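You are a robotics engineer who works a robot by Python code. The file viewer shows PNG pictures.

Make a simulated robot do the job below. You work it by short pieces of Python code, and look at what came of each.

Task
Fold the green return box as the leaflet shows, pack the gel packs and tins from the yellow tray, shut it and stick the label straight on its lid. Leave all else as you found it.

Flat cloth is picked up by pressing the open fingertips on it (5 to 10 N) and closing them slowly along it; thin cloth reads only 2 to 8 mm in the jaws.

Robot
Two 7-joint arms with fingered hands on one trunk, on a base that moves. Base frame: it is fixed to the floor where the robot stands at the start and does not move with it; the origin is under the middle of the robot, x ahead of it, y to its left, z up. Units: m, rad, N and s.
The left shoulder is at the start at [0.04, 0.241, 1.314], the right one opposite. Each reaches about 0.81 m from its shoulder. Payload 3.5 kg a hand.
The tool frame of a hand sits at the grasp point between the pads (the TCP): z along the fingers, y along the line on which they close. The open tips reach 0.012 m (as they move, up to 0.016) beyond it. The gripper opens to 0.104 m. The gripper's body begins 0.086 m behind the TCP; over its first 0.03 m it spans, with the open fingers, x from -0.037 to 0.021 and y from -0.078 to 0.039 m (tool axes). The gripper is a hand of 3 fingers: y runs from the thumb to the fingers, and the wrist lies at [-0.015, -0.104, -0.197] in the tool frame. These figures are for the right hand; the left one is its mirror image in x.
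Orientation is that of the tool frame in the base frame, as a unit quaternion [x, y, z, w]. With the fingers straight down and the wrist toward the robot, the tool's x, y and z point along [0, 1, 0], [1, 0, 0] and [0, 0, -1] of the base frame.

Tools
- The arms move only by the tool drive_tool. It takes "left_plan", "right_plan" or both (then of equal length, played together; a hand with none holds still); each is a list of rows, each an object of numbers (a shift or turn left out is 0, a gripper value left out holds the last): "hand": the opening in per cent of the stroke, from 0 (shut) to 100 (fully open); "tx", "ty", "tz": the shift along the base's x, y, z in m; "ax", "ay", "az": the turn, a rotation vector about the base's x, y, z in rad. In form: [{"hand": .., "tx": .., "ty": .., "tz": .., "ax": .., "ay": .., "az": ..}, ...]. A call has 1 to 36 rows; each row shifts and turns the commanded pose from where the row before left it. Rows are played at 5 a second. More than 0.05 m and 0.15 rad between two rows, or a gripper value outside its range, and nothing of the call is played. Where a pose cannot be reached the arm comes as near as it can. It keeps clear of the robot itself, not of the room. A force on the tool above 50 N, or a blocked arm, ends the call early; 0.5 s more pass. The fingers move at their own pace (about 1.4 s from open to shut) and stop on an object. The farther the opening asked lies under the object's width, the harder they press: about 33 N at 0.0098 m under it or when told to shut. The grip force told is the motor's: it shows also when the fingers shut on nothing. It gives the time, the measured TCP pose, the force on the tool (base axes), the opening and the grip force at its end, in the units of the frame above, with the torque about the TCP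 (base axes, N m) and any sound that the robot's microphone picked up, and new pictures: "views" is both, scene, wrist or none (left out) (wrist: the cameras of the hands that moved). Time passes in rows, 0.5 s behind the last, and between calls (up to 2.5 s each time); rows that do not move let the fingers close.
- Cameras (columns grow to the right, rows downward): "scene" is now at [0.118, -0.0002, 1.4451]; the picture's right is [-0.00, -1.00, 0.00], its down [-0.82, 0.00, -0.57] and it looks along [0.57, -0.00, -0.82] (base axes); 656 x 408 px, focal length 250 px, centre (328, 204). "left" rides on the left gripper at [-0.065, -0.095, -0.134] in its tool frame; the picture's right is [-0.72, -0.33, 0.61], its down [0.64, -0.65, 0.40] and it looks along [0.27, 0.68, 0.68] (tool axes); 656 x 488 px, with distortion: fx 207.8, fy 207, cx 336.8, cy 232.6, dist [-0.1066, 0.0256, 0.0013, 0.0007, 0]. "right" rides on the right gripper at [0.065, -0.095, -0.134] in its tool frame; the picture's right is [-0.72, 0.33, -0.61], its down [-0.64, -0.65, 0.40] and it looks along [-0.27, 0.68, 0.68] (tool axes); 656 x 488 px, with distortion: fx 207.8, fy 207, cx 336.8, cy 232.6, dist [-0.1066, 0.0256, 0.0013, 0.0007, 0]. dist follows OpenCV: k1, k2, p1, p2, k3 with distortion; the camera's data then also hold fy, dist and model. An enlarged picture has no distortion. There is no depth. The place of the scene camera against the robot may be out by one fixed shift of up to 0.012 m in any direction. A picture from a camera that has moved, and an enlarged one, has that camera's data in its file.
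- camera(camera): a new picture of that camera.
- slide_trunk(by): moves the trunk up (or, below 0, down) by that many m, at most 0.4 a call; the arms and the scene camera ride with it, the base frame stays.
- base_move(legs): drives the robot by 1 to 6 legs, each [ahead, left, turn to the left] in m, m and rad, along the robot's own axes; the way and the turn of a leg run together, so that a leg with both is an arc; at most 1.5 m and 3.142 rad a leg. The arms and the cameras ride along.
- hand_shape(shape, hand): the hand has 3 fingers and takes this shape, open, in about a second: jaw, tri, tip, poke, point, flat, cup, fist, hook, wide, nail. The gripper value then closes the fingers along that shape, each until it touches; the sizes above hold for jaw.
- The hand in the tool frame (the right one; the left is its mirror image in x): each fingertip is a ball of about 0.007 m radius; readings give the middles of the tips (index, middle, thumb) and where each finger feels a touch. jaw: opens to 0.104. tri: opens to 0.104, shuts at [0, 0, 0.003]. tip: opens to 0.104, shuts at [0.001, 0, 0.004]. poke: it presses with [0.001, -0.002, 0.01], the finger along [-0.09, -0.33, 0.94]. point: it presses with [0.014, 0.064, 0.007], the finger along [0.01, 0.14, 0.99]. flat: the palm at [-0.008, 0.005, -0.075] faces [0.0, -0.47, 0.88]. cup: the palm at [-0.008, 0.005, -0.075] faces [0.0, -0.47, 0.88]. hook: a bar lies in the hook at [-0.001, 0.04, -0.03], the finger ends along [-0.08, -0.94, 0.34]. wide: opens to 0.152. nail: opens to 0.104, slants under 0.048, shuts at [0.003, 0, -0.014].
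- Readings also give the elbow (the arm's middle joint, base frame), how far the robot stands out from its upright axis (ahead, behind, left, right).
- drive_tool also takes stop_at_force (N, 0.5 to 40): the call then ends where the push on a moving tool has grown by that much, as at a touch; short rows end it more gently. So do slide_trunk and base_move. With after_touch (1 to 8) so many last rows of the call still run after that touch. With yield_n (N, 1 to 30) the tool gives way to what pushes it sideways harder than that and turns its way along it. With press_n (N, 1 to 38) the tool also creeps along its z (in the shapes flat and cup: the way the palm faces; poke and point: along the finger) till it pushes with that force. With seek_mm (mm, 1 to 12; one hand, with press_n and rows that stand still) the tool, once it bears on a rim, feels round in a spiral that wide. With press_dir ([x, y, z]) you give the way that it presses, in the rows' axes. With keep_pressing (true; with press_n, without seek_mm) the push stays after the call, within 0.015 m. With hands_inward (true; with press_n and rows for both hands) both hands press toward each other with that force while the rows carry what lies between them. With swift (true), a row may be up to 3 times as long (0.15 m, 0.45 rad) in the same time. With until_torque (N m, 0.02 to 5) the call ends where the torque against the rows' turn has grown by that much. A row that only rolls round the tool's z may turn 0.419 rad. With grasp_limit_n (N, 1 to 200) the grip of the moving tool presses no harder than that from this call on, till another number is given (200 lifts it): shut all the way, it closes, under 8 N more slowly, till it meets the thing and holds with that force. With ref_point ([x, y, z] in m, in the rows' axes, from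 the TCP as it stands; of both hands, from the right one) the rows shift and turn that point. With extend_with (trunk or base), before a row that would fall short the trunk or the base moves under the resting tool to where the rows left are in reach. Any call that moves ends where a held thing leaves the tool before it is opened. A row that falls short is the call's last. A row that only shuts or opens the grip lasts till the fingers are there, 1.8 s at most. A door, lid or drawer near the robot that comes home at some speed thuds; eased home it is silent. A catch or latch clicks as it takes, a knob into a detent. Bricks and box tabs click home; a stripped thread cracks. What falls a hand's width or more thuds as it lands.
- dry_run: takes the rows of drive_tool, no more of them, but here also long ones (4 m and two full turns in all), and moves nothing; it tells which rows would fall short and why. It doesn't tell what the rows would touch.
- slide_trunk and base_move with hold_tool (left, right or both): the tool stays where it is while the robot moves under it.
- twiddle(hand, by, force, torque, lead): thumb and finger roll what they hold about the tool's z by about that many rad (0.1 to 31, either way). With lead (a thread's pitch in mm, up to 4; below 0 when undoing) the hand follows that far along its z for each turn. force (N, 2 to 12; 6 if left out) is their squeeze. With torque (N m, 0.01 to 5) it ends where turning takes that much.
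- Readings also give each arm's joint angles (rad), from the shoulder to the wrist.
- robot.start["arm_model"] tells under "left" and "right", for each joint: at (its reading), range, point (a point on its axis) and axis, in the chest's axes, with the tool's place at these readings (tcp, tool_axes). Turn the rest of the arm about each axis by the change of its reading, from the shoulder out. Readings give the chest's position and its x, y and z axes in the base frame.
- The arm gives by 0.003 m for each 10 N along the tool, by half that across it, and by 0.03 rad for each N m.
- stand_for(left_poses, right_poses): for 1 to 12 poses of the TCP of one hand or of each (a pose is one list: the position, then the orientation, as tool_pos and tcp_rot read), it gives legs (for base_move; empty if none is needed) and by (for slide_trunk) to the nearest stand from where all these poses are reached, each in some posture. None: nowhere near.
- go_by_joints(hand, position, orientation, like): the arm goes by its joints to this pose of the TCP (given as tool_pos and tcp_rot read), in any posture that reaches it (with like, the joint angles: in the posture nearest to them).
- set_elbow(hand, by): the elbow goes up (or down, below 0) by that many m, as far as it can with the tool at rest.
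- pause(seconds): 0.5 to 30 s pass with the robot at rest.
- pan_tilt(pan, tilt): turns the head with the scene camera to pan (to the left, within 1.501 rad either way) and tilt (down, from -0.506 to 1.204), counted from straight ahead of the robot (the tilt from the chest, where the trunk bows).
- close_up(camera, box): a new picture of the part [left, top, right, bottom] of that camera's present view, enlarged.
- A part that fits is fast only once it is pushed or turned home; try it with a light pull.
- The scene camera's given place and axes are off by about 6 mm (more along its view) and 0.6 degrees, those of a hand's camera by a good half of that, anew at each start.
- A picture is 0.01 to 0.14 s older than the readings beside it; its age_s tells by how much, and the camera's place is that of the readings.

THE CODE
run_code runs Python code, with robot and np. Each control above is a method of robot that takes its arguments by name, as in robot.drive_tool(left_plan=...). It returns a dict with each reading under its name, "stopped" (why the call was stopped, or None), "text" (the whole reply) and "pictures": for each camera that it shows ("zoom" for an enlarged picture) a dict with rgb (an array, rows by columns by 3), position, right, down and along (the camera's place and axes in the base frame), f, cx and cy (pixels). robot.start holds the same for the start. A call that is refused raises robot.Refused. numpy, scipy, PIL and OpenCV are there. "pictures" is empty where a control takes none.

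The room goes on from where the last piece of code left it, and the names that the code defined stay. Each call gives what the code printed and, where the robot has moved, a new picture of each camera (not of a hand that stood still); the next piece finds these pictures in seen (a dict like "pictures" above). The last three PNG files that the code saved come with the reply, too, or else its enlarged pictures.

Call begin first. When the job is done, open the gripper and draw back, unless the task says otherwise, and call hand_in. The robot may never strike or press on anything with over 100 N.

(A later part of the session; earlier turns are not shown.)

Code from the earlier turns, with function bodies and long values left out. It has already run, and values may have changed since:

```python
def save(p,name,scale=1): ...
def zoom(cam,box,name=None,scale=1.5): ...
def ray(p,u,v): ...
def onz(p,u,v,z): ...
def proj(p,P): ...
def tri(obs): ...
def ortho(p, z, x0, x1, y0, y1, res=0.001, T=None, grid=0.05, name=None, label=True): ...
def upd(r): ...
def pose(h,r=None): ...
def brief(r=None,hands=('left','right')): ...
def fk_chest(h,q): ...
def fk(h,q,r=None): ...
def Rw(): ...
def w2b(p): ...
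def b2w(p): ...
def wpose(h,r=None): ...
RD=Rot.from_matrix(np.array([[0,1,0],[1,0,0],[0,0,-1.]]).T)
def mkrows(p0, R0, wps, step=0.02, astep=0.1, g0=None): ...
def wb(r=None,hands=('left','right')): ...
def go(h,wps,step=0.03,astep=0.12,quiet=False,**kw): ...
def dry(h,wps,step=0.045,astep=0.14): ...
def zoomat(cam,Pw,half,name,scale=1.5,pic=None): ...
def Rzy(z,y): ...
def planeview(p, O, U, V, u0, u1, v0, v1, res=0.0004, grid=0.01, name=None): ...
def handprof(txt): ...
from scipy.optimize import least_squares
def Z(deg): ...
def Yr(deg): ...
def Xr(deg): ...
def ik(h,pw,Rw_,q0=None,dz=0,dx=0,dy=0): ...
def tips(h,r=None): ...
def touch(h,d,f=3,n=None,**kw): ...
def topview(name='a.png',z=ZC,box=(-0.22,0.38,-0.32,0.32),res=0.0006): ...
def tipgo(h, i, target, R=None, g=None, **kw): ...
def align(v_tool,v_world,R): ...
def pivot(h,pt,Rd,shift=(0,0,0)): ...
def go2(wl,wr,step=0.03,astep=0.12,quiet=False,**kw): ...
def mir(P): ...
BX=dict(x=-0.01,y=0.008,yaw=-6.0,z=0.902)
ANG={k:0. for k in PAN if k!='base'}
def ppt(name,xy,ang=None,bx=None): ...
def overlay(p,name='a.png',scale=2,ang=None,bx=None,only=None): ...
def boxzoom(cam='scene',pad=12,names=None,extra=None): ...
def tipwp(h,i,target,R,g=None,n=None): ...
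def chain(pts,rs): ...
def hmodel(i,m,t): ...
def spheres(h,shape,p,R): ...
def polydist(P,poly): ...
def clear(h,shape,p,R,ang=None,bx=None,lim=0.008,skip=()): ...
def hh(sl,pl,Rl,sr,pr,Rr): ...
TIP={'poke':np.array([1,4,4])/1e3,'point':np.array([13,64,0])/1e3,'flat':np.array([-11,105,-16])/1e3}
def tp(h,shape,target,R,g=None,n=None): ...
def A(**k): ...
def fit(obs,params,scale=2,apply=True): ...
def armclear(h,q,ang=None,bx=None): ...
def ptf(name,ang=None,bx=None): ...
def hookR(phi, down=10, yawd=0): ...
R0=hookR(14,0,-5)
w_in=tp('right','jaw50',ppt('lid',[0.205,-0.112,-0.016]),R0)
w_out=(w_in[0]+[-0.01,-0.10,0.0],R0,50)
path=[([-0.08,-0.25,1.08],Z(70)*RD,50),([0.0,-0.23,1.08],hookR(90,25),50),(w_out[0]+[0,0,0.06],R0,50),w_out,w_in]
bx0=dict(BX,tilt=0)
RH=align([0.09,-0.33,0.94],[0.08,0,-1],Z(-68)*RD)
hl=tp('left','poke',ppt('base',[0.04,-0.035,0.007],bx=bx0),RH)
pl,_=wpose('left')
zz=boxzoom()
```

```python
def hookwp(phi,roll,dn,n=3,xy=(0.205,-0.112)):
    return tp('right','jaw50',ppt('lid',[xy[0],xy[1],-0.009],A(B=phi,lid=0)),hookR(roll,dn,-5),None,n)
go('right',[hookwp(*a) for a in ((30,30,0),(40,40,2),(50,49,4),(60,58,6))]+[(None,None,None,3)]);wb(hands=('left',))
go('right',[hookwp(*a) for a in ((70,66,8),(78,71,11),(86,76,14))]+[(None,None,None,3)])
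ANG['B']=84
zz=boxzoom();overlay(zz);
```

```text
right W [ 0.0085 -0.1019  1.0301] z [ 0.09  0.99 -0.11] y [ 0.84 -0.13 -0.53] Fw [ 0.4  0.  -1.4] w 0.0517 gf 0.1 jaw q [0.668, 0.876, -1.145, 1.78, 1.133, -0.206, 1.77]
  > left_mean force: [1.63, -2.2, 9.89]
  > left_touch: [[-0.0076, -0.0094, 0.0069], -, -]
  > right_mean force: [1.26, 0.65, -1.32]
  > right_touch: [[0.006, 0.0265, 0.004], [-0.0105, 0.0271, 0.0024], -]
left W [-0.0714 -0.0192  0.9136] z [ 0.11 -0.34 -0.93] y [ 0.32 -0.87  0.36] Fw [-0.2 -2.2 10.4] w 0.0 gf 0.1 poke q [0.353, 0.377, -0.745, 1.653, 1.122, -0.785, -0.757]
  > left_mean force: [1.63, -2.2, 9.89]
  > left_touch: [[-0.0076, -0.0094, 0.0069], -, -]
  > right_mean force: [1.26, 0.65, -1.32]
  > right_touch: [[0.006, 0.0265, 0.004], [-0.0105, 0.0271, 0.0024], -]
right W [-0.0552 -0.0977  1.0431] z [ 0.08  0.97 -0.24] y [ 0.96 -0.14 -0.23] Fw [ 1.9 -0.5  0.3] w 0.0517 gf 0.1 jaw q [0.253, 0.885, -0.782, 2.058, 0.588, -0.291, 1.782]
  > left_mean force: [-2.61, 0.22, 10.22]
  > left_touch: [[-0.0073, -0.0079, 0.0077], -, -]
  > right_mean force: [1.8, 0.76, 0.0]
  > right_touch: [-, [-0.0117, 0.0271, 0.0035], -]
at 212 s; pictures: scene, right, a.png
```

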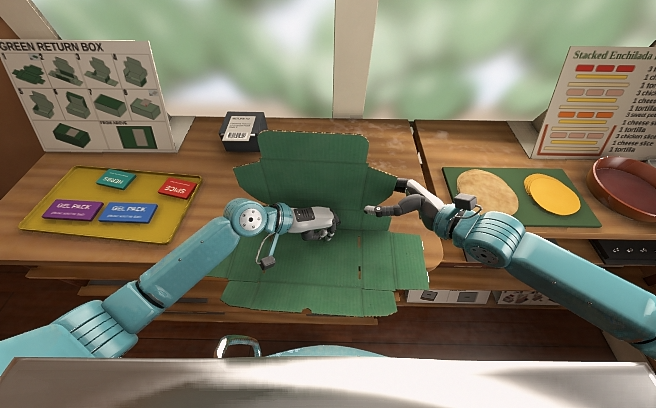

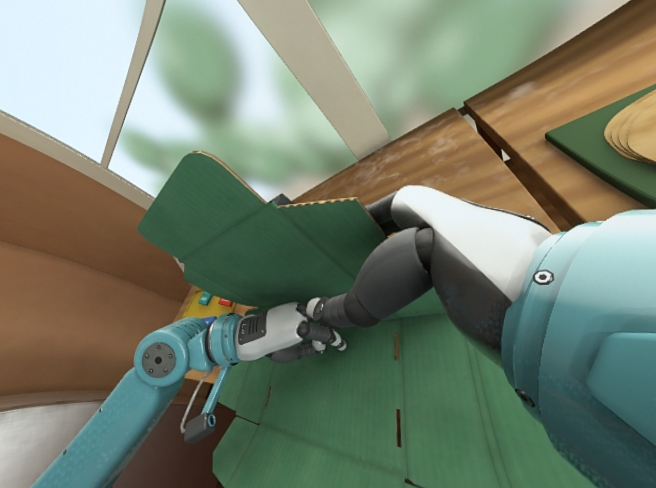

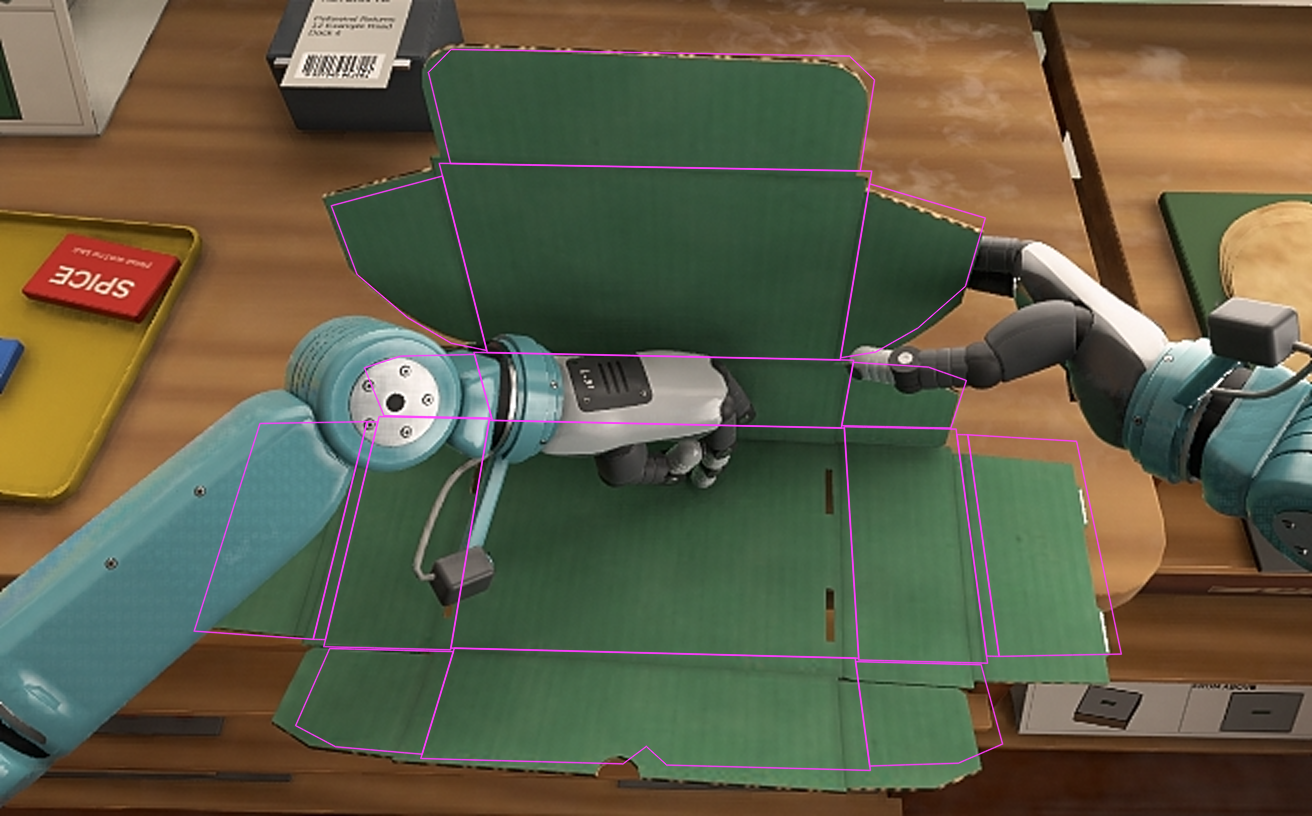

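```python
fit([(zz,'IR',(.068,-.263),(1073,464)),(zz,'IR',(-.068,-.263),(1109,682)),(zz,'F',(-.1455,-.113),(846,789)),(zz,'eFL',(-.128,.183),(273,722)),(zz,'lid',(.287,.105),(432,158)),(zz,'lid',(.287,-.105),(866,174)),(zz,'dL',(.258,.166),(323,197)),(zz,'eBR',(.126,-.183),(964,380))],['x','y','yaw','B','lid','F'])
go('right',[hookwp(*a,n=2) for a in ((70,66,8),(58,56,6),(46,46,3),(36,36,0))],quiet=True)
p,R=wpose('right');go('right',[(p+[-0.01,-0.11,0.0],None,None)])
ANG['B']=45;ANG['lid']=2
zz=boxzoom();overlay(zz);
```

```text
{'x': -0.1182, 'y': 0.0208, 'yaw': -2.9102, 'B': 72.6317, 'lid': 13.6187, 'F': 25.8629} res px [-1. -2. -0. -2.  1. -0. -0.  1.  2.  0. -3.  3.  6. -1. -6.  5.]
right W [ 0.0351 -0.2145  0.9998] z [0.09 1.   0.  ] y [ 0.58 -0.05 -0.81] Fw [-0.5 -0.2 -0.4] w 0.0514 gf 0.1 jaw q [0.604, 0.899, -0.915, 1.393, 2.164, -0.66, 1.002]
  > left_touch: [[-0.0071, -0.0086, 0.0075], -, -]
at 217 s; pictures: scene, right, a.png
```

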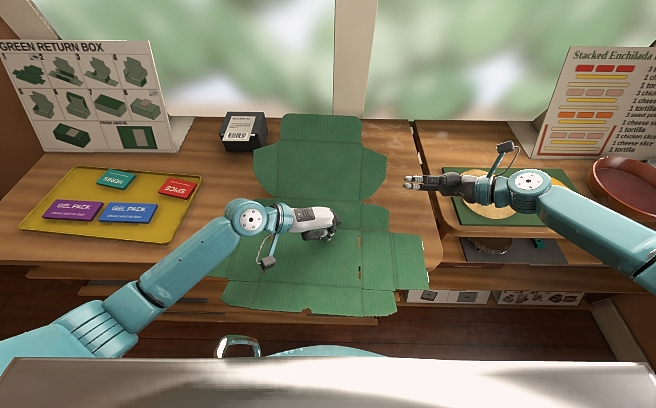

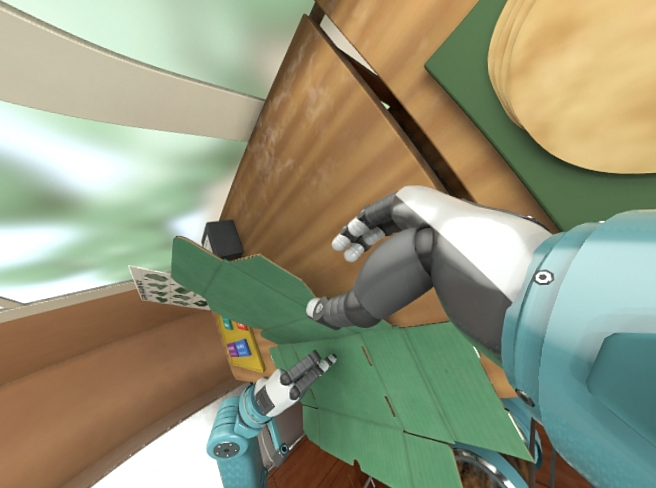

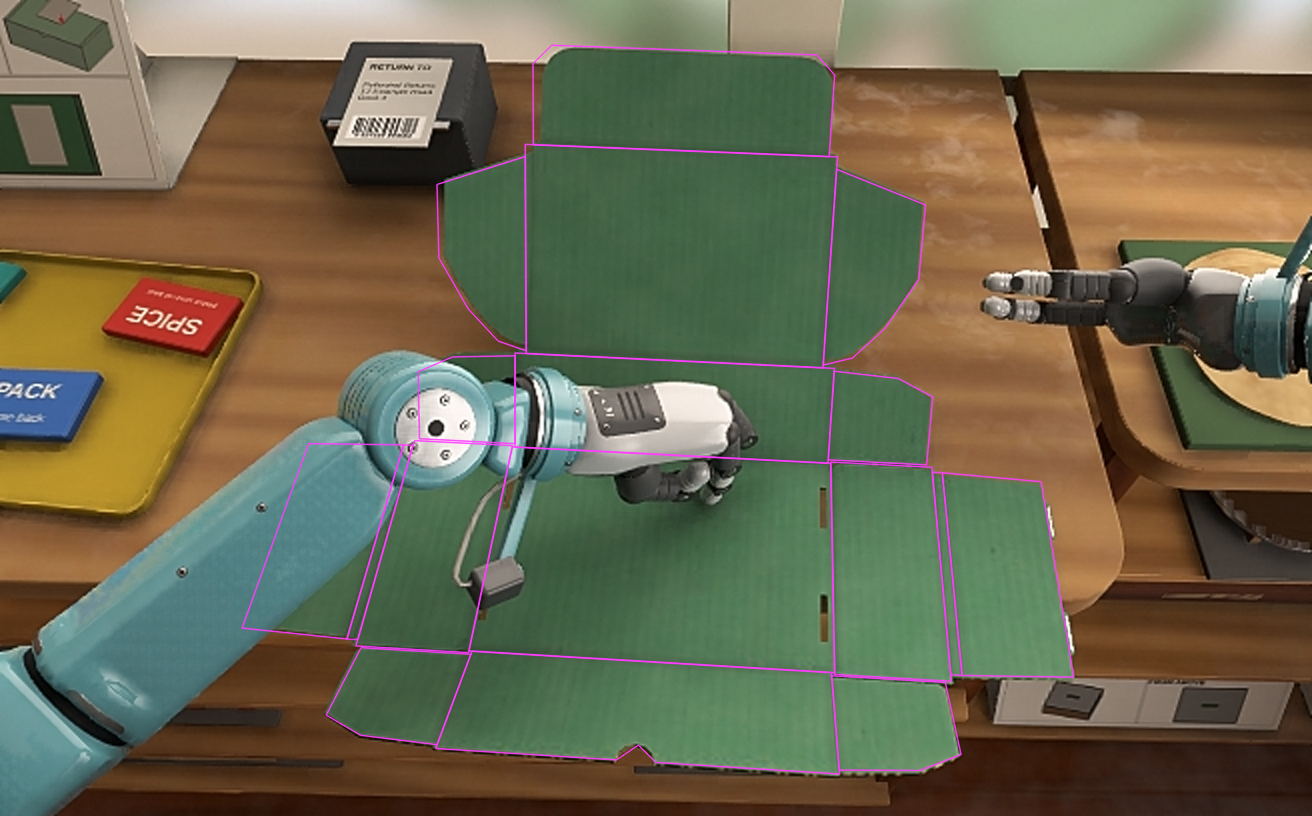

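```python
ANG['B']=44;ANG['lid']=2;BX['yaw']=-3.2
pl,_=wpose('left')
w=tp('left','poke',ppt('base',[0.066,-0.012,0.011]),RH)
go('left',[(pl+[0,0,0.012],None,None,4),w,(w[0]+[0.078,-0.004,0],None,None,16),(w[0]+[0.06,-0.004,0.02],None,None,3)])
BX.update(x=-0.045,y=0.017,yaw=0)
zz=boxzoom();overlay(zz);
```

```text
left W [0.0072 0.0053 0.9293] z [ 0.11 -0.33 -0.94] y [ 0.33 -0.87  0.35] Fw [ 0.4 -0.2  0.2] w 0.0 gf 0.0 poke q [0.552, 0.332, -0.703, 1.393, 1.307, -0.862, -0.915]
at 222 s; pictures: scene, left, a.png
```

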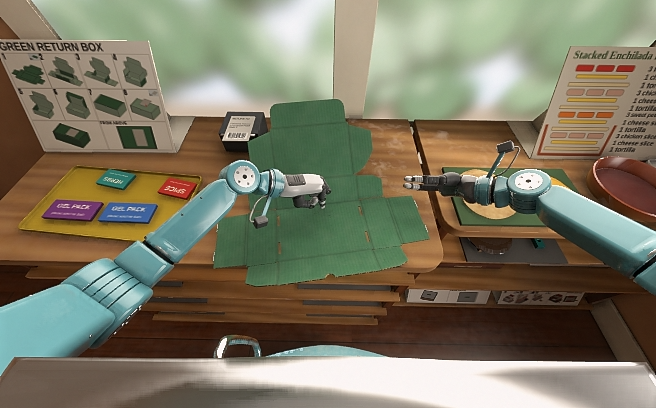

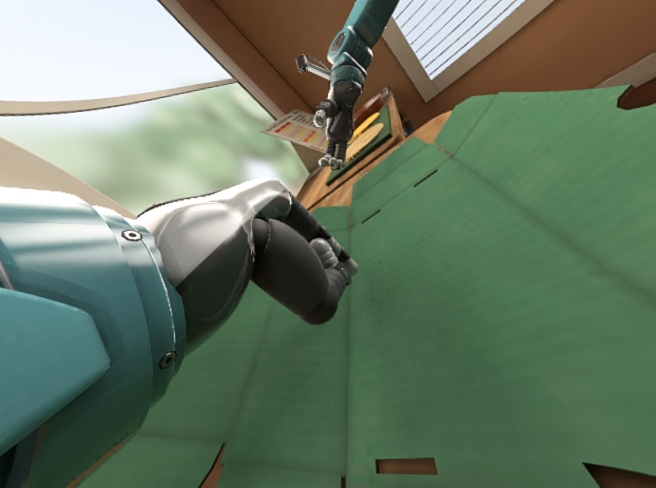

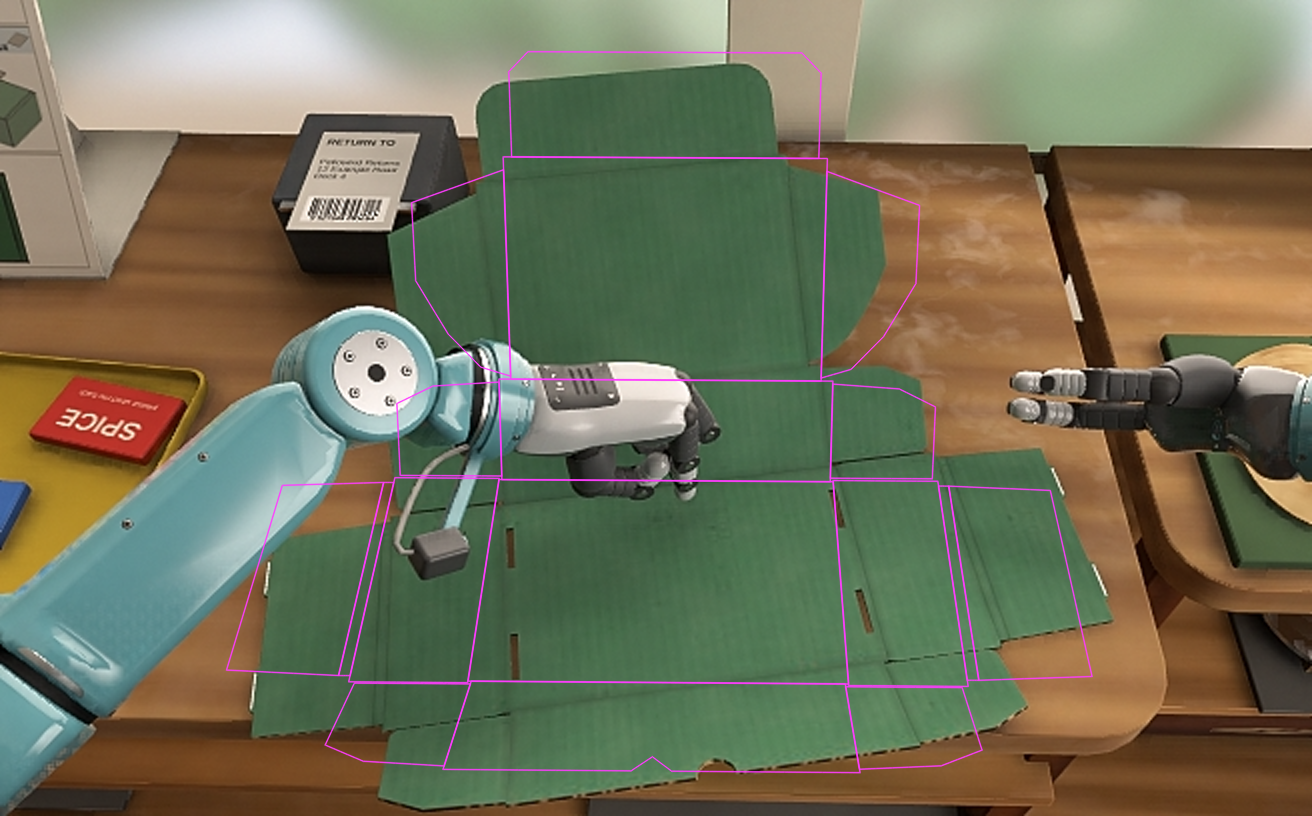

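```python
fit([(zz,'IR',(.068,-.263),(1040,448)),(zz,'IR',(-.068,-.263),(1112,622)),(zz,'IL',(-.068,.263),(251,737)),(zz,'F',(-.1455,.113),(505,802)),(zz,'eFR',(-.128,-.183),(1027,706)),(zz,'dL',(.258,.166),(388,235)),(zz,'dR',(.258,-.166),(878,192))],['x','y','yaw','B','F'])
w=tp('left','poke',ppt('base',[0.064,0.095,0.011]),RH)
go('left',[(w[0]+[0,0,0.02],None,None),w,(w[0]+[0.033,0.0,0],None,None,10),(w[0]+[0.015,0,0.02],None,None,3)],quiet=True)
BX.update(x=BX['x']+0.01,yaw=0)
zz=boxzoom();overlay(zz);
```

```text
{'x': -0.0479, 'y': 0.0035, 'yaw': 8.5597, 'B': 36.8471, 'F': 26.2111} res px [ 1.  0.  0. -1.  0. -1. -2.  1.  0. -0. -1.  3.  1. -1.]
at 226 s; pictures: scene, left, a.png
```

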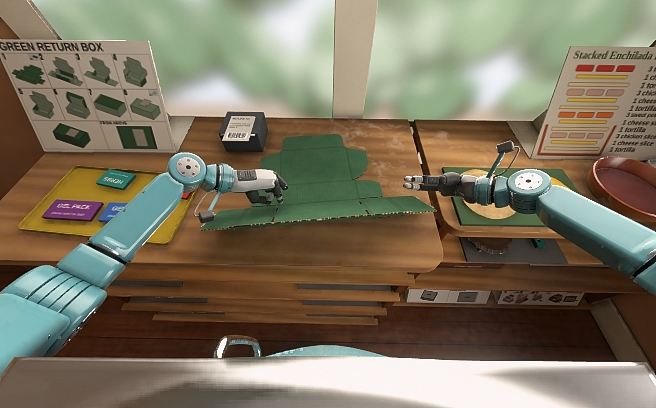

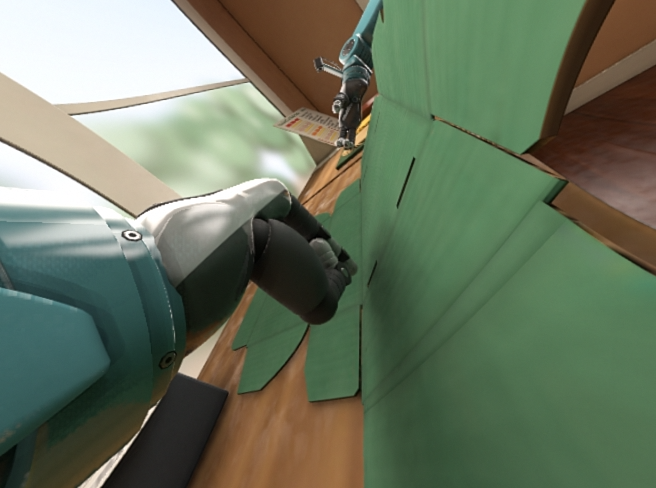

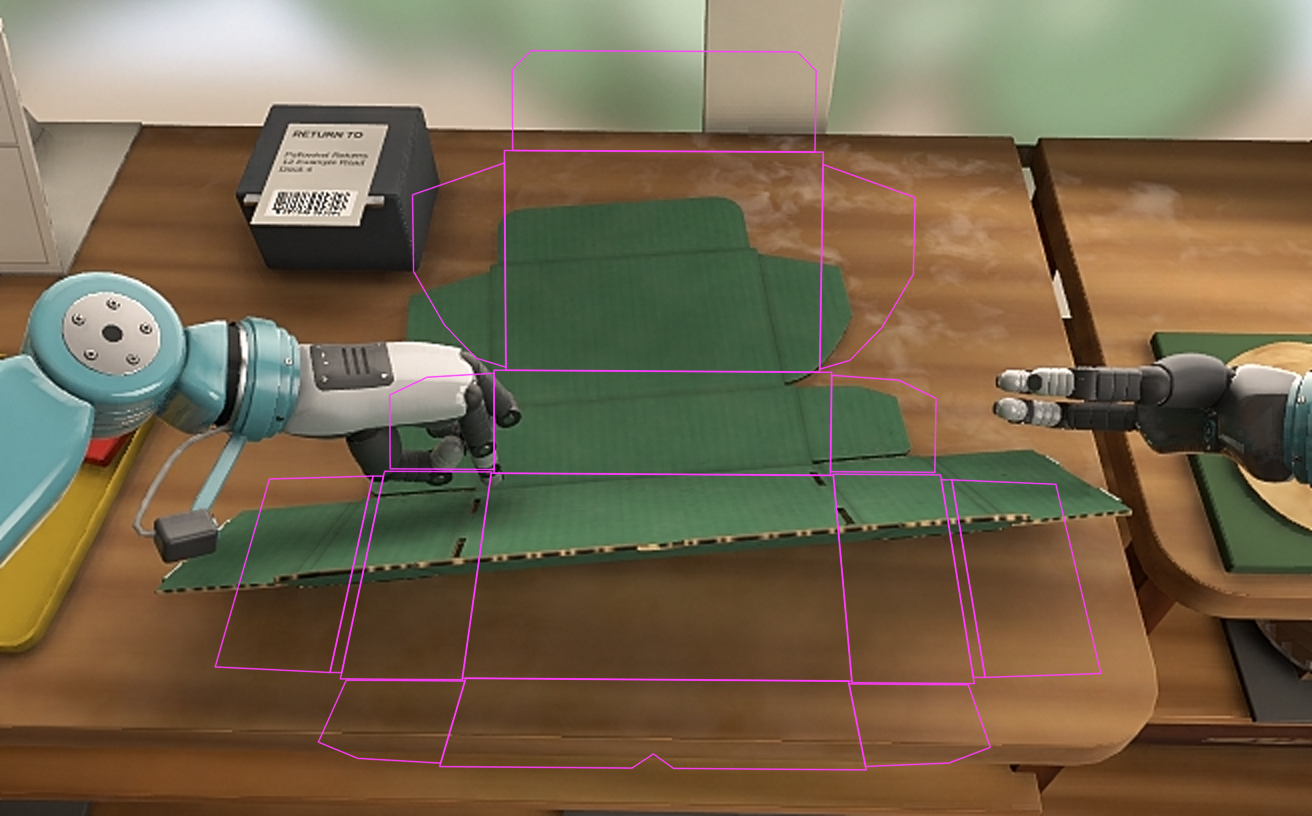

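```python
BX.update(tilt=40.,hx=0.074,yaw=6.);ANG['B']=40;ANG['lid']=0
def fit(obs,params,scale=2,apply=True):
    # a parameter 'a+b' ties several together
    first=[k.split('+')[0] for k in params]
    x0=[BX[k] if k in BX else ANG[k] for k in first];sc=np.array([0.001 if k in('x','y','z') else 1 for k in first])
    def mk(x):
        bx=dict(BX);an=dict(ANG)
        for kk,v in zip(params,x*sc):
            for k in kk.split('+'):(bx if k in bx else an)[k]=float(v)
        return an,bx
    def f(x):
        an,bx=mk(x)
        return np.concatenate([proj(p,w2b(ppt(k,xy,an,bx)))[0]*scale-np.array(uv) for p,k,xy,uv in obs])
    s=least_squares(f,np.array(x0)/sc);an,bx=mk(s.x)
    print({k:round(float(v),4) for k,v in zip(params,s.x*sc)},'res px',s.fun.round(0))
    if apply: BX.update(bx);ANG.update(an)
fit([(zz,'IR',(.068,-.263),(1033,449)),(zz,'IR',(-.068,-.263),(1132,511)),(zz,'IL',(-.068,.263),(157,588)),(zz,'IL',(.068,.263),(243,511)),(zz,'dL',(.258,.166),(408,297)),(zz,'dR',(.258,-.166),(838,267)),(zz,'eBR',(.126,-.183),(895,396))],['x','y','yaw','tilt+B'])
wps=[]
for t in (BX['tilt']+8,30,20,10,0):
    bx=dict(BX,tilt=t);w=tp('left','poke',ppt('base',[0.025,0.04,0.008],bx=bx),RH,None,3);wps.append(w)
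    print(t,w[0],clear('left','poke',w[0],RH,ANG,bx))
```

```text
{'x': -0.0399, 'y': 0.0067, 'yaw': 5.9676, 'tilt+B': 39.1406} res px [-1. -1. -2. -2. -2.  2. -0. -0.  2. -0.  2.  0.  2.  0.]
47.1405741434199 [0.0014 0.0565 0.9457] base/i3:1 base/t1:4 base/t2:3 base/t3:4 eFL/bracket:-11 eFL/cam:-5
30 [-0.0095  0.0554  0.9357] base/i3:1 eFL/cam:2
20 [-0.0143  0.0549  0.9286] base/i3:1
10 [-0.0179  0.0545  0.9207] base/i3:1
0 [-0.02    0.0543  0.9123] base/i3:1 table/i3:3
at 226 s; pictures: none, as the robot has not moved
```

```python
RH2=align([0.09,-0.33,0.94],[0.0,0,-1],Z(-78)*RD)
wps=[tp('left','poke',ppt('base',[0.03,0.06,off],bx=dict(BX,tilt=t)),RH2,None,3) for t,off in ((39,0.014),(30,0.008),(20,0.008),(10,0.008),(0,0.008))]
go('left',wps,quiet=True)
go('left',[(None,None,None,5)],press_n=5,keep_pressing=True,press_dir=[0,0,-1])
BX['tilt']=0;ANG['B']=37
zz=boxzoom();overlay(zz);
```

```text
left W [-0.0121  0.0751  0.9114] z [-0.02 -0.35 -0.94] y [ 0.22 -0.92  0.34] Fw [-0.4  1.1  5.6] w 0.0 gf 0.1 poke q [0.559, 0.415, -0.628, 1.257, 1.562, -1.093, -1.211]
  > left_mean force: [-0.54, 0.57, 3.85]
  > left_touch: [[-0.001, 0.0021, 0.0099], -, -]
  > right_mean force: [0.21, 0.1, 0.01]
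at 231 s; pictures: scene, left, a.png
```

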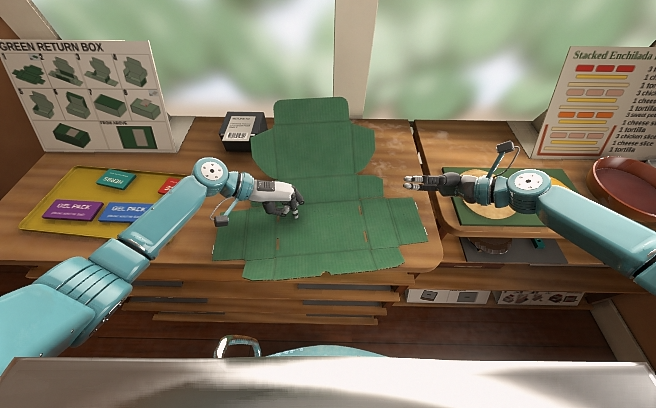

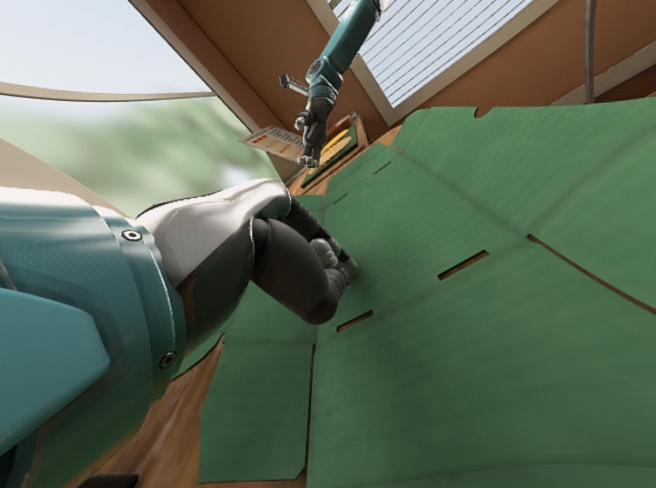

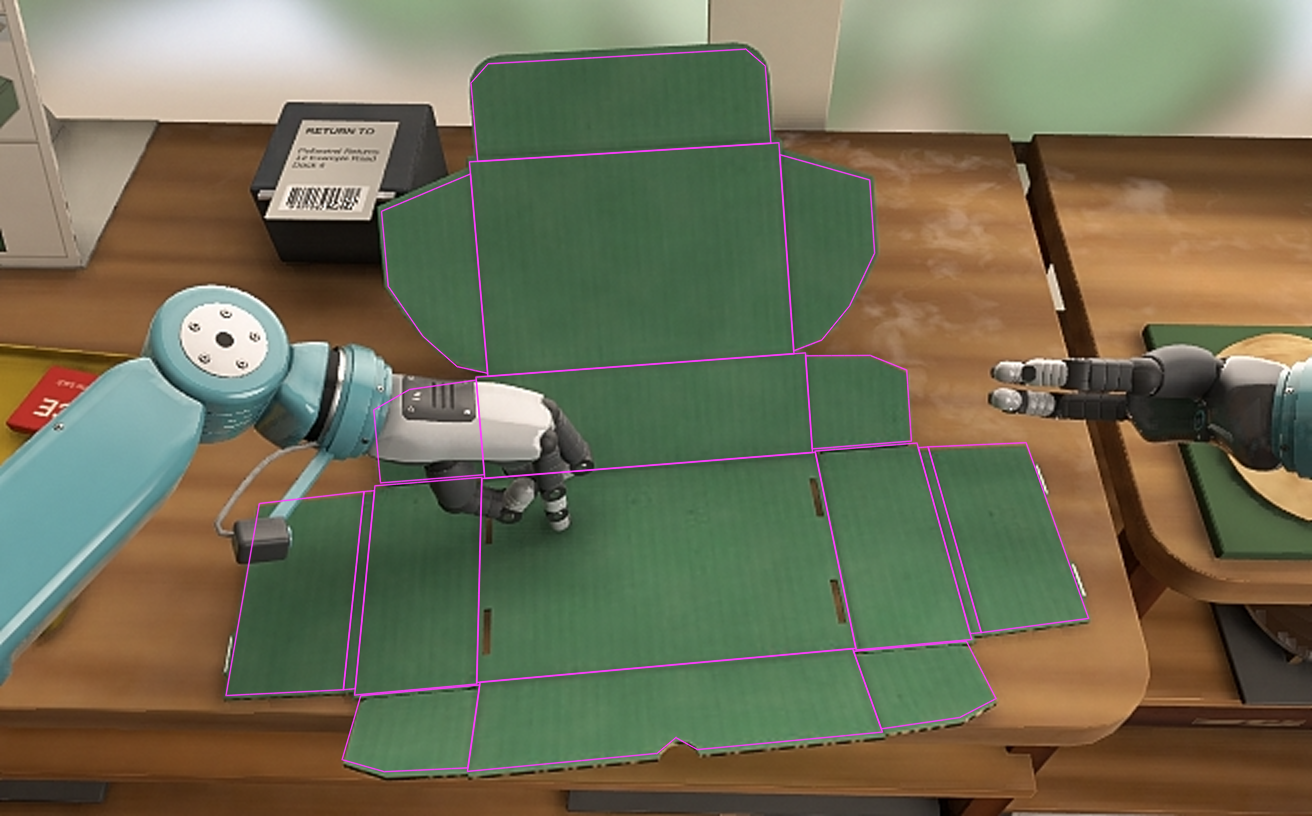

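```python
ANG['B']=38
def hookwp(phi,roll,dn,n=3,xy=(0.2,-0.112),lid=0,off=0.009):
    return tp('right','jaw50',ppt('lid',[xy[0],xy[1],-off],A(B=phi,lid=lid)),hookR(roll,dn,-5+BX['yaw']*0.5),None,n)
for yaw,pit,ty in ((-50,-3,-0.02),(-50,-6,0.0),(-40,-6,0.0),(-35,-6,0.02)):
    RFH=Z(yaw)*Yr(pit)*RD
    hl=tp('left','flat',ppt('base',[-0.045,ty,0.005]),RFH)
    q,e,ea=ik('left',hl[0],RFH);print(yaw,q.round(2),round(e,3),'cam',hl[0]+RFH.apply([-0.068,-0.103,-0.142]))
    for phi,roll,dn in ((120,95,22),(130,102,24),(142,110,25)):
        an=A(B=phi,lid=12);w=hookwp(phi,roll,dn,lid=12)
        print('  ',phi,'L',clear('left','flat',hl[0],RFH,an),'| R',clear('right','jaw50',w[0],w[1],an),hh('flat',hl[0],RFH,('jaw',50),w[0],w[1]))
```

```text
-50 [-0.15  0.2  -0.41  2.07  0.39 -1.17 -0.44] 0.0 cam [-0.2808  0.0955  1.0219]
   120 L base/i3:3 base/m3:-1 F/i3:5 F/t2:6 F/t3:0 table/m3:0 | R lid/i3:6 lid/m3:3 dR/i3:5 dR/m3:-5 i2-t3:110
   130 L base/i3:3 base/m3:-1 F/i3:5 F/t2:6 F/t3:0 table/m3:0 | R lid/i3:6 lid/m3:4 dR/i3:5 dR/m3:-5 i2-t3:99
   142 L base/i3:3 base/m3:-1 F/i3:5 F/t2:6 F/t3:0 lid/palm:2 lid/wrist:4 tuck/palm:1 tuck/wrist:-11 dL/palm:7 table/m3:0 | R lid/i3:6 lid/m3:4 dR/i3:5 dR/m3:-5 i3-t3:89
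-50 [-0.21  0.23 -0.33  2.07  0.49 -1.09 -0.54] 0.0 cam [-0.2866  0.1198  1.0106]
   120 L base/i3:3 base/m3:-1 F/i3:4 F/t2:2 F/t3:-3 table/m3:0 | R lid/i3:6 lid/m3:3 dR/i3:5 dR/m3:-5 i3-t3:125
   130 L base/i3:3 base/m3:-1 F/i3:4 F/t2:2 F/t3:-3 table/m3:0 | R lid/i3:6 lid/m3:4 dR/i3:5 dR/m3:-5 i3-t3:115
   142 L base/i3:3 base/m3:-1 F/i3:4 F/t2:2 F/t3:-3 table/m3:0 | R lid/i3:6 lid/m3:4 dR/i3:5 dR/m3:-5 i3-t3:107
-40 [-0.35  0.01 -0.27  2.12  0.26 -1.07 -0.53] 0.0 cam [-0.304   0.0829  1.0106]
   120 L base/i3:3 base/m3:-1 F/i3:5 F/t2:0 F/t3:-3 table/m3:0 | R lid/i3:6 lid/m3:3 dR/i3:5 dR/m3:-5 i2-t3:122
   130 L base/i3:3 base/m3:-1 F/i3:5 F/t2:0 F/t3:-3 table/m3:0 | R lid/i3:6 lid/m3:4 dR/i3:5 dR/m3:-5 i3-t3:112
   142 L base/i3:3 base/m3:-1 F/i3:5 F/t2:0 F/t3:-3 tuck/wrist:-2 table/m3:0 | R lid/i3:6 lid/m3:4 dR/i3:5 dR/m3:-5 t3-t3:103
-35 [-0.42 -0.08 -0.21  2.15  0.22 -1.05 -0.57] 0.0 cam [-0.3123  0.0834  1.0106]
   120 L base/i3:3 base/m3:-1 F/i3:5 F/t2:0 F/t3:-3 table/m3:0 | R lid/i3:6 lid/m3:3 dR/i3:5 dR/m3:-5 i3-t3:136
   130 L base/i3:3 base/m3:-1 F/i3:5 F/t2:0 F/t3:-3 table/m3:0 | R lid/i3:6 lid/m3:4 dR/i3:5 dR/m3:-5 t3-t3:125
   142 L base/i3:3 base/m3:-1 F/i3:5 F/t2:0 F/t3:-3 table/m3:0 | R lid/i3:6 lid/m3:4 dR/i3:5 dR/m3:-5 t3-t3:116
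at 231 s; pictures: none, as the robot has not moved
```

```python
w=hookwp(38,38,0,off=0.018)
go('right',[(w[0]+[0,-0.1,0],w[1],50),w[:3]],step=0.02,quiet=True)
go('right',[hookwp(44,44,2),hookwp(52,50,4)])
RFH=Z(-50)*Yr(-2)*RD
hl=tp('left','flat',ppt('base',[-0.04,0.0,0.007]),RFH)
pl,_=wpose('left')
go('left',[(pl+[0,0,0.03],None,None),(hl[0]+[0,0.02,0.07],RFH,None)],quiet=True)
upd(robot.hand_shape(shape='flat',hand='left'))
go('left',[(hl[0]+[0,0,0.02],RFH,None),(hl[0]+[0,0,0.001],RFH,None,4)],quiet=True)
go('left',[(None,None,None,12)],press_n=9,keep_pressing=True,press_dir=[0,0,-1])
print(tips('left'))
ANG['B']=50
zz=boxzoom();overlay(zz);
```

```text
right W [ 0.104 -0.092  1.021] z [ 0.04  1.   -0.07] y [ 0.76 -0.07 -0.64] Fw [-0.1 -0.6 -0.5] w 0.0521 gf 0.1 jaw q [0.819, 0.586, -1.04, 1.241, 1.899, -0.506, 1.028]
  > left_touch: [[-0.0014, 0.0029, 0.0105], -, -]
  > right_touch: [[0.0086, 0.0317, -0.0463], -, -]
left W [-0.1521  0.0785  0.879 ] z [ 0.05 -0.06 -1.  ] y [ 0.64 -0.77  0.08] Fw [0.3 0.1 8.3] w 0.0961 gf 0.1 flat q [0.075, 0.607, -0.745, 2.051, 0.471, -0.906, -0.028]
  > left_mean force: [-1.45, 0.86, 5.83]
  > left_touch: [-, [0.0103, 0.1063, -0.0175], -]
  > right_mean force: [0.39, -0.3, -0.43]
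  > right_touch: [[0.0093, 0.0297, -0.048], -, -]
[[-0.1005 -0.0007  0.9115]
 [-0.076   0.0049  0.9086]
 [-0.1503  0.0123  0.9298]]
at 243 s; pictures: scene, right, left, a.png
```

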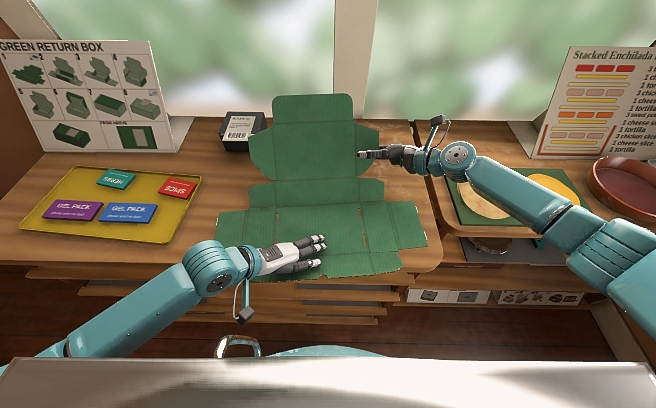

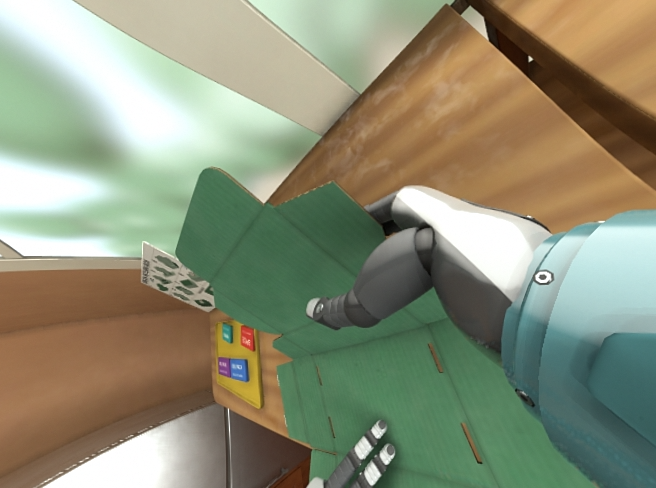

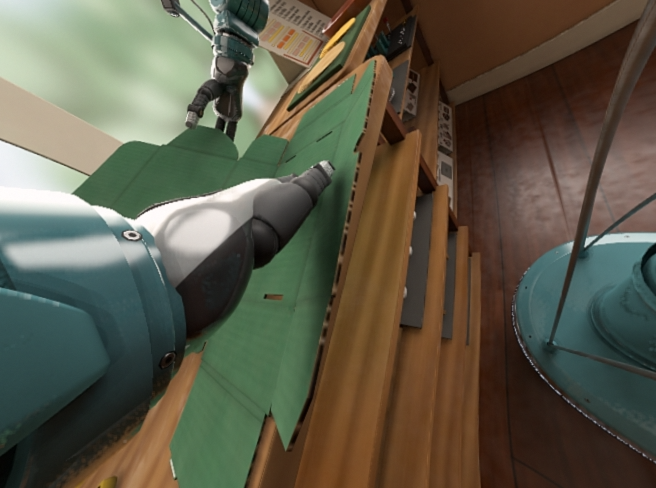

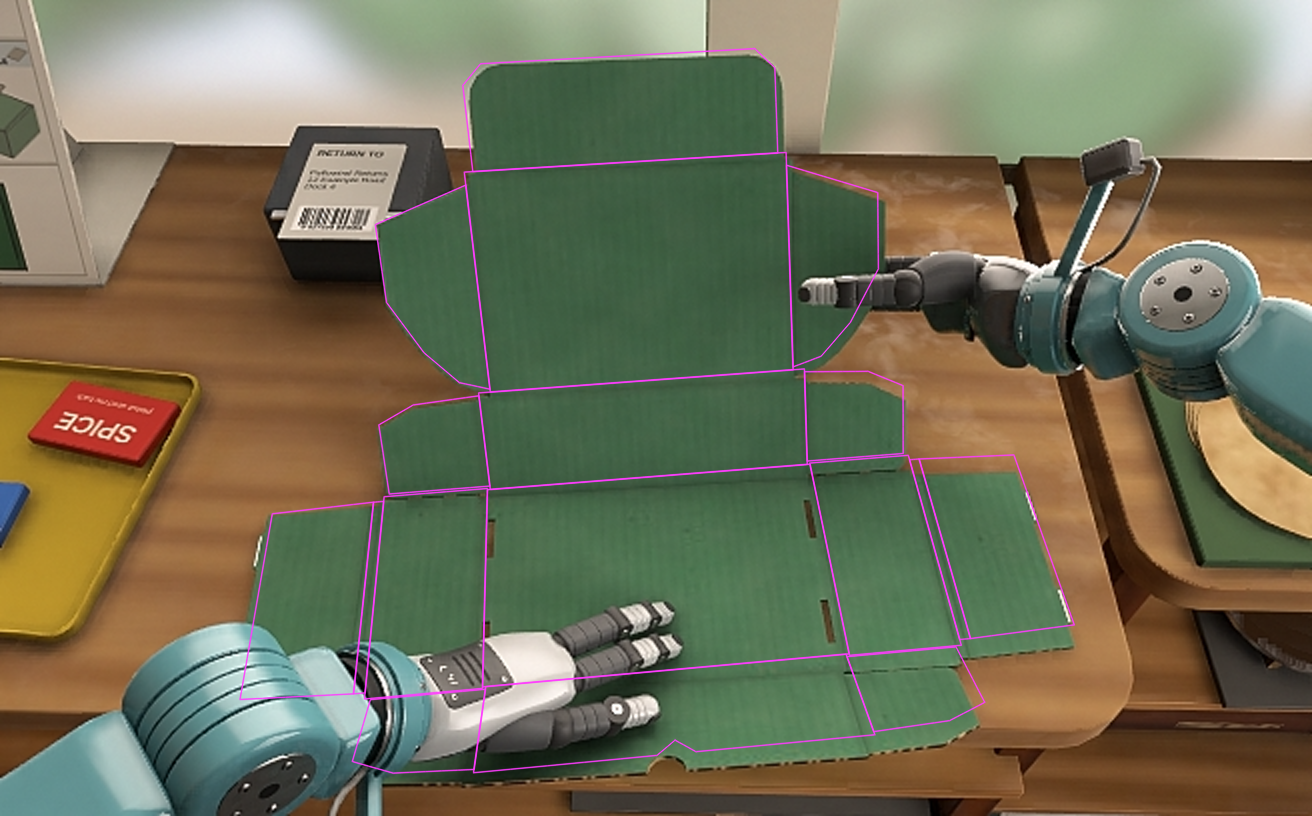

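```python
BX.update(x=-0.045,y=0.009,yaw=4.3)
def hookwp(phi,roll,dn,n=3,xy=(0.2,-0.11),lid=0,off=0.009):
    return tp('right','jaw50',ppt('lid',[xy[0],xy[1],-off],A(B=phi,lid=lid)),hookR(roll,dn,3+BX['yaw']),None,n)
go('left',[(None,None,None,5)],press_n=12,keep_pressing=True,press_dir=[0,0,-1],quiet=True)
go('right',[hookwp(58,56,5,lid=4),hookwp(68,66,8,lid=8),hookwp(78,76,11,lid=10),hookwp(88,84,14,lid=12),hookwp(98,90,17,lid=12),hookwp(108,96,20,lid=12),(None,None,None,3)])
wb(hands=('left',))
ANG['B']=108;ANG['lid']=12
zz=boxzoom();overlay(zz);
```

```text
right W [-0.0371 -0.1057  1.02  ] z [-0.12  0.93 -0.34] y [0.98 0.16 0.1 ] Fw [ 2.  -0.4  1.4] w 0.0513 gf 0.0 jaw q [0.278, 0.728, -0.632, 1.712, 2.012, -0.475, -0.087]
  > left_mean force: [0.52, 0.16, 12.19]
  > left_touch: [-, [0.011, 0.1065, -0.0149], -]
  > right_mean force: [1.31, 0.9, 0.15]
  > right_touch: [-, [-0.0129, 0.0272, 0.0053], -]
left W [-0.1523  0.0772  0.8784] z [ 0.06 -0.06 -1.  ] y [ 0.64 -0.76  0.09] Fw [-1.   1.3 12.4] w 0.0961 gf 0.1 flat q [0.07, 0.607, -0.744, 2.051, 0.468, -0.89, -0.028]
  > left_mean force: [0.52, 0.16, 12.19]
  > left_touch: [-, [0.011, 0.1065, -0.0149], -]
  > right_mean force: [1.31, 0.9, 0.15]
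  > right_touch: [-, [-0.0129, 0.0272, 0.0053], -]
at 250 s; pictures: scene, right, a.png
```

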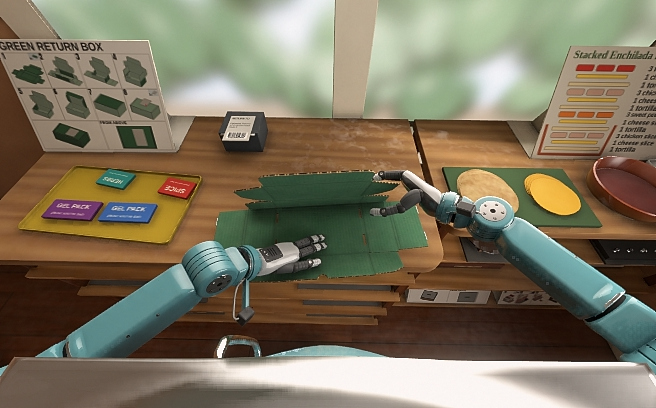

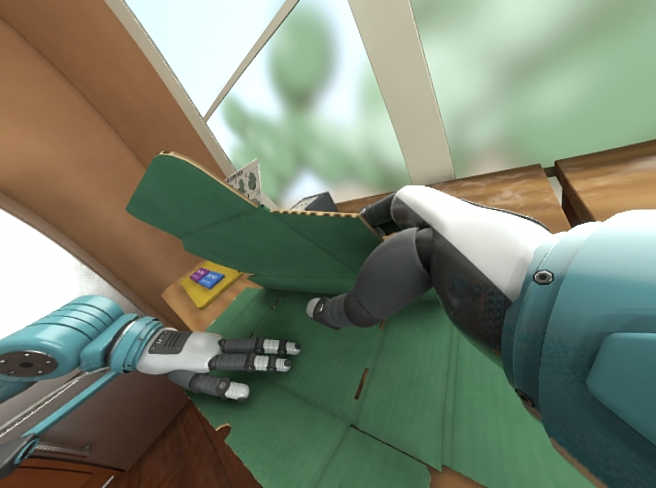

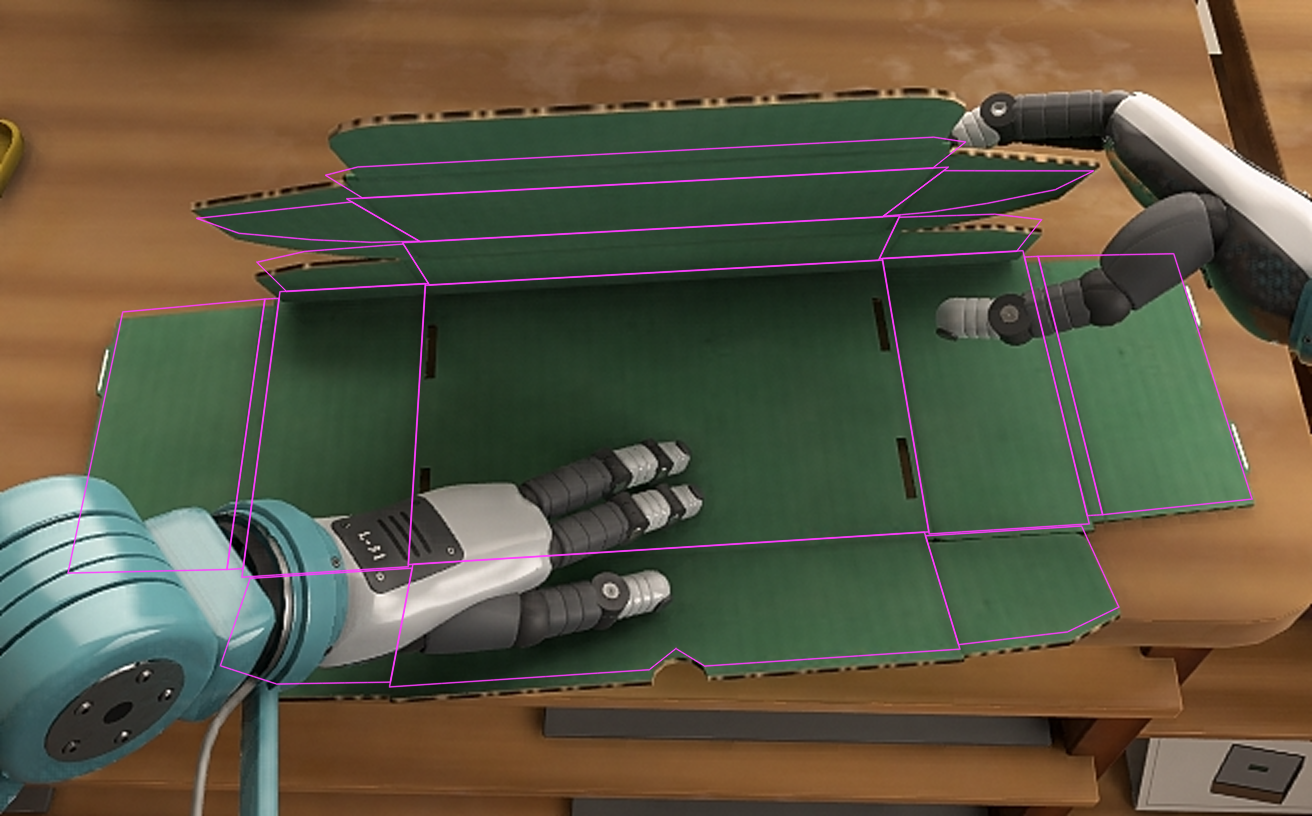

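```python
BX.update(x=-0.047)
pl,Rl=wpose('left')
for phi in (135,140,145,150): print(phi,clear('left','flat',pl,Rl,A(B=phi,lid=3)))
go('right',[hookwp(122,102,22,lid=3,off=0.011),hookwp(130,108,24,lid=3,off=0.012),hookwp(138,113,25,lid=3,off=0.012),hookwp(145,118,25,lid=3,off=0.012),(None,None,None,3)])
r=upd(robot.pause(seconds=10));wb()
ANG['B']=145;ANG['lid']=3
zz=boxzoom();overlay(zz);
zr=boxzoom('right',names=['base','B','lid','tuck']);overlay(zr,'b.png',1.5);
```

```text
135 base/i3:-1 base/m3:-5 F/t2:6 F/t3:1 table/m3:-3
140 base/i3:-1 base/m3:-5 F/t2:6 F/t3:1 table/m3:-3
145 base/i3:-1 base/m3:-5 F/t2:6 F/t3:1 dL/wrist:7 table/m3:-3
150 base/i3:-1 base/m3:-5 F/t2:6 F/t3:1 lid/m1:7 lid/palm:-2 tuck/palm:5 tuck/wrist:8 dL/palm:-2 dL/wrist:6 table/m3:-3
right W [-0.0932 -0.1165  0.9746] z [-0.12  0.9  -0.42] y [0.85 0.31 0.43] Fw [ 3.6 -1.4  2.9] w 0.0519 gf 0.0 jaw q [0.03, 0.562, -0.368, 1.609, 2.154, -0.789, -0.806]
  > left_mean force: [0.08, 0.41, 11.98]
  > left_touch: [-, [0.0112, 0.1055, -0.0154], -]
  > right_mean force: [2.84, -0.25, 3.7]
  > right_touch: [-, [-0.0143, 0.0326, 0.0109], -]
left W [-0.1505  0.0776  0.879 ] z [ 0.06 -0.07 -1.  ] y [ 0.64 -0.76  0.09] Fw [-0.   1.5 11.3] w 0.0961 gf 0.1 flat q [0.07, 0.609, -0.744, 2.053, 0.468, -0.888, -0.03]
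right W [-0.0923 -0.116   0.9741] z [-0.12  0.9  -0.42] y [0.85 0.31 0.43] Fw [ 0.7 -0.4  2.5] w 0.0516 gf 0.1 jaw q [0.031, 0.559, -0.368, 1.606, 2.154, -0.792, -0.808]
  > left_mean force: [0.18, 0.34, 11.8]
  > left_touch: [-, [0.0106, 0.1063, -0.0148], -]
  > right_mean force: [1.81, 0.33, 2.93]
  > right_touch: [-, [-0.0147, 0.0315, 0.0105], -]
at 263 s; pictures: scene, right, a.png, b.png
```

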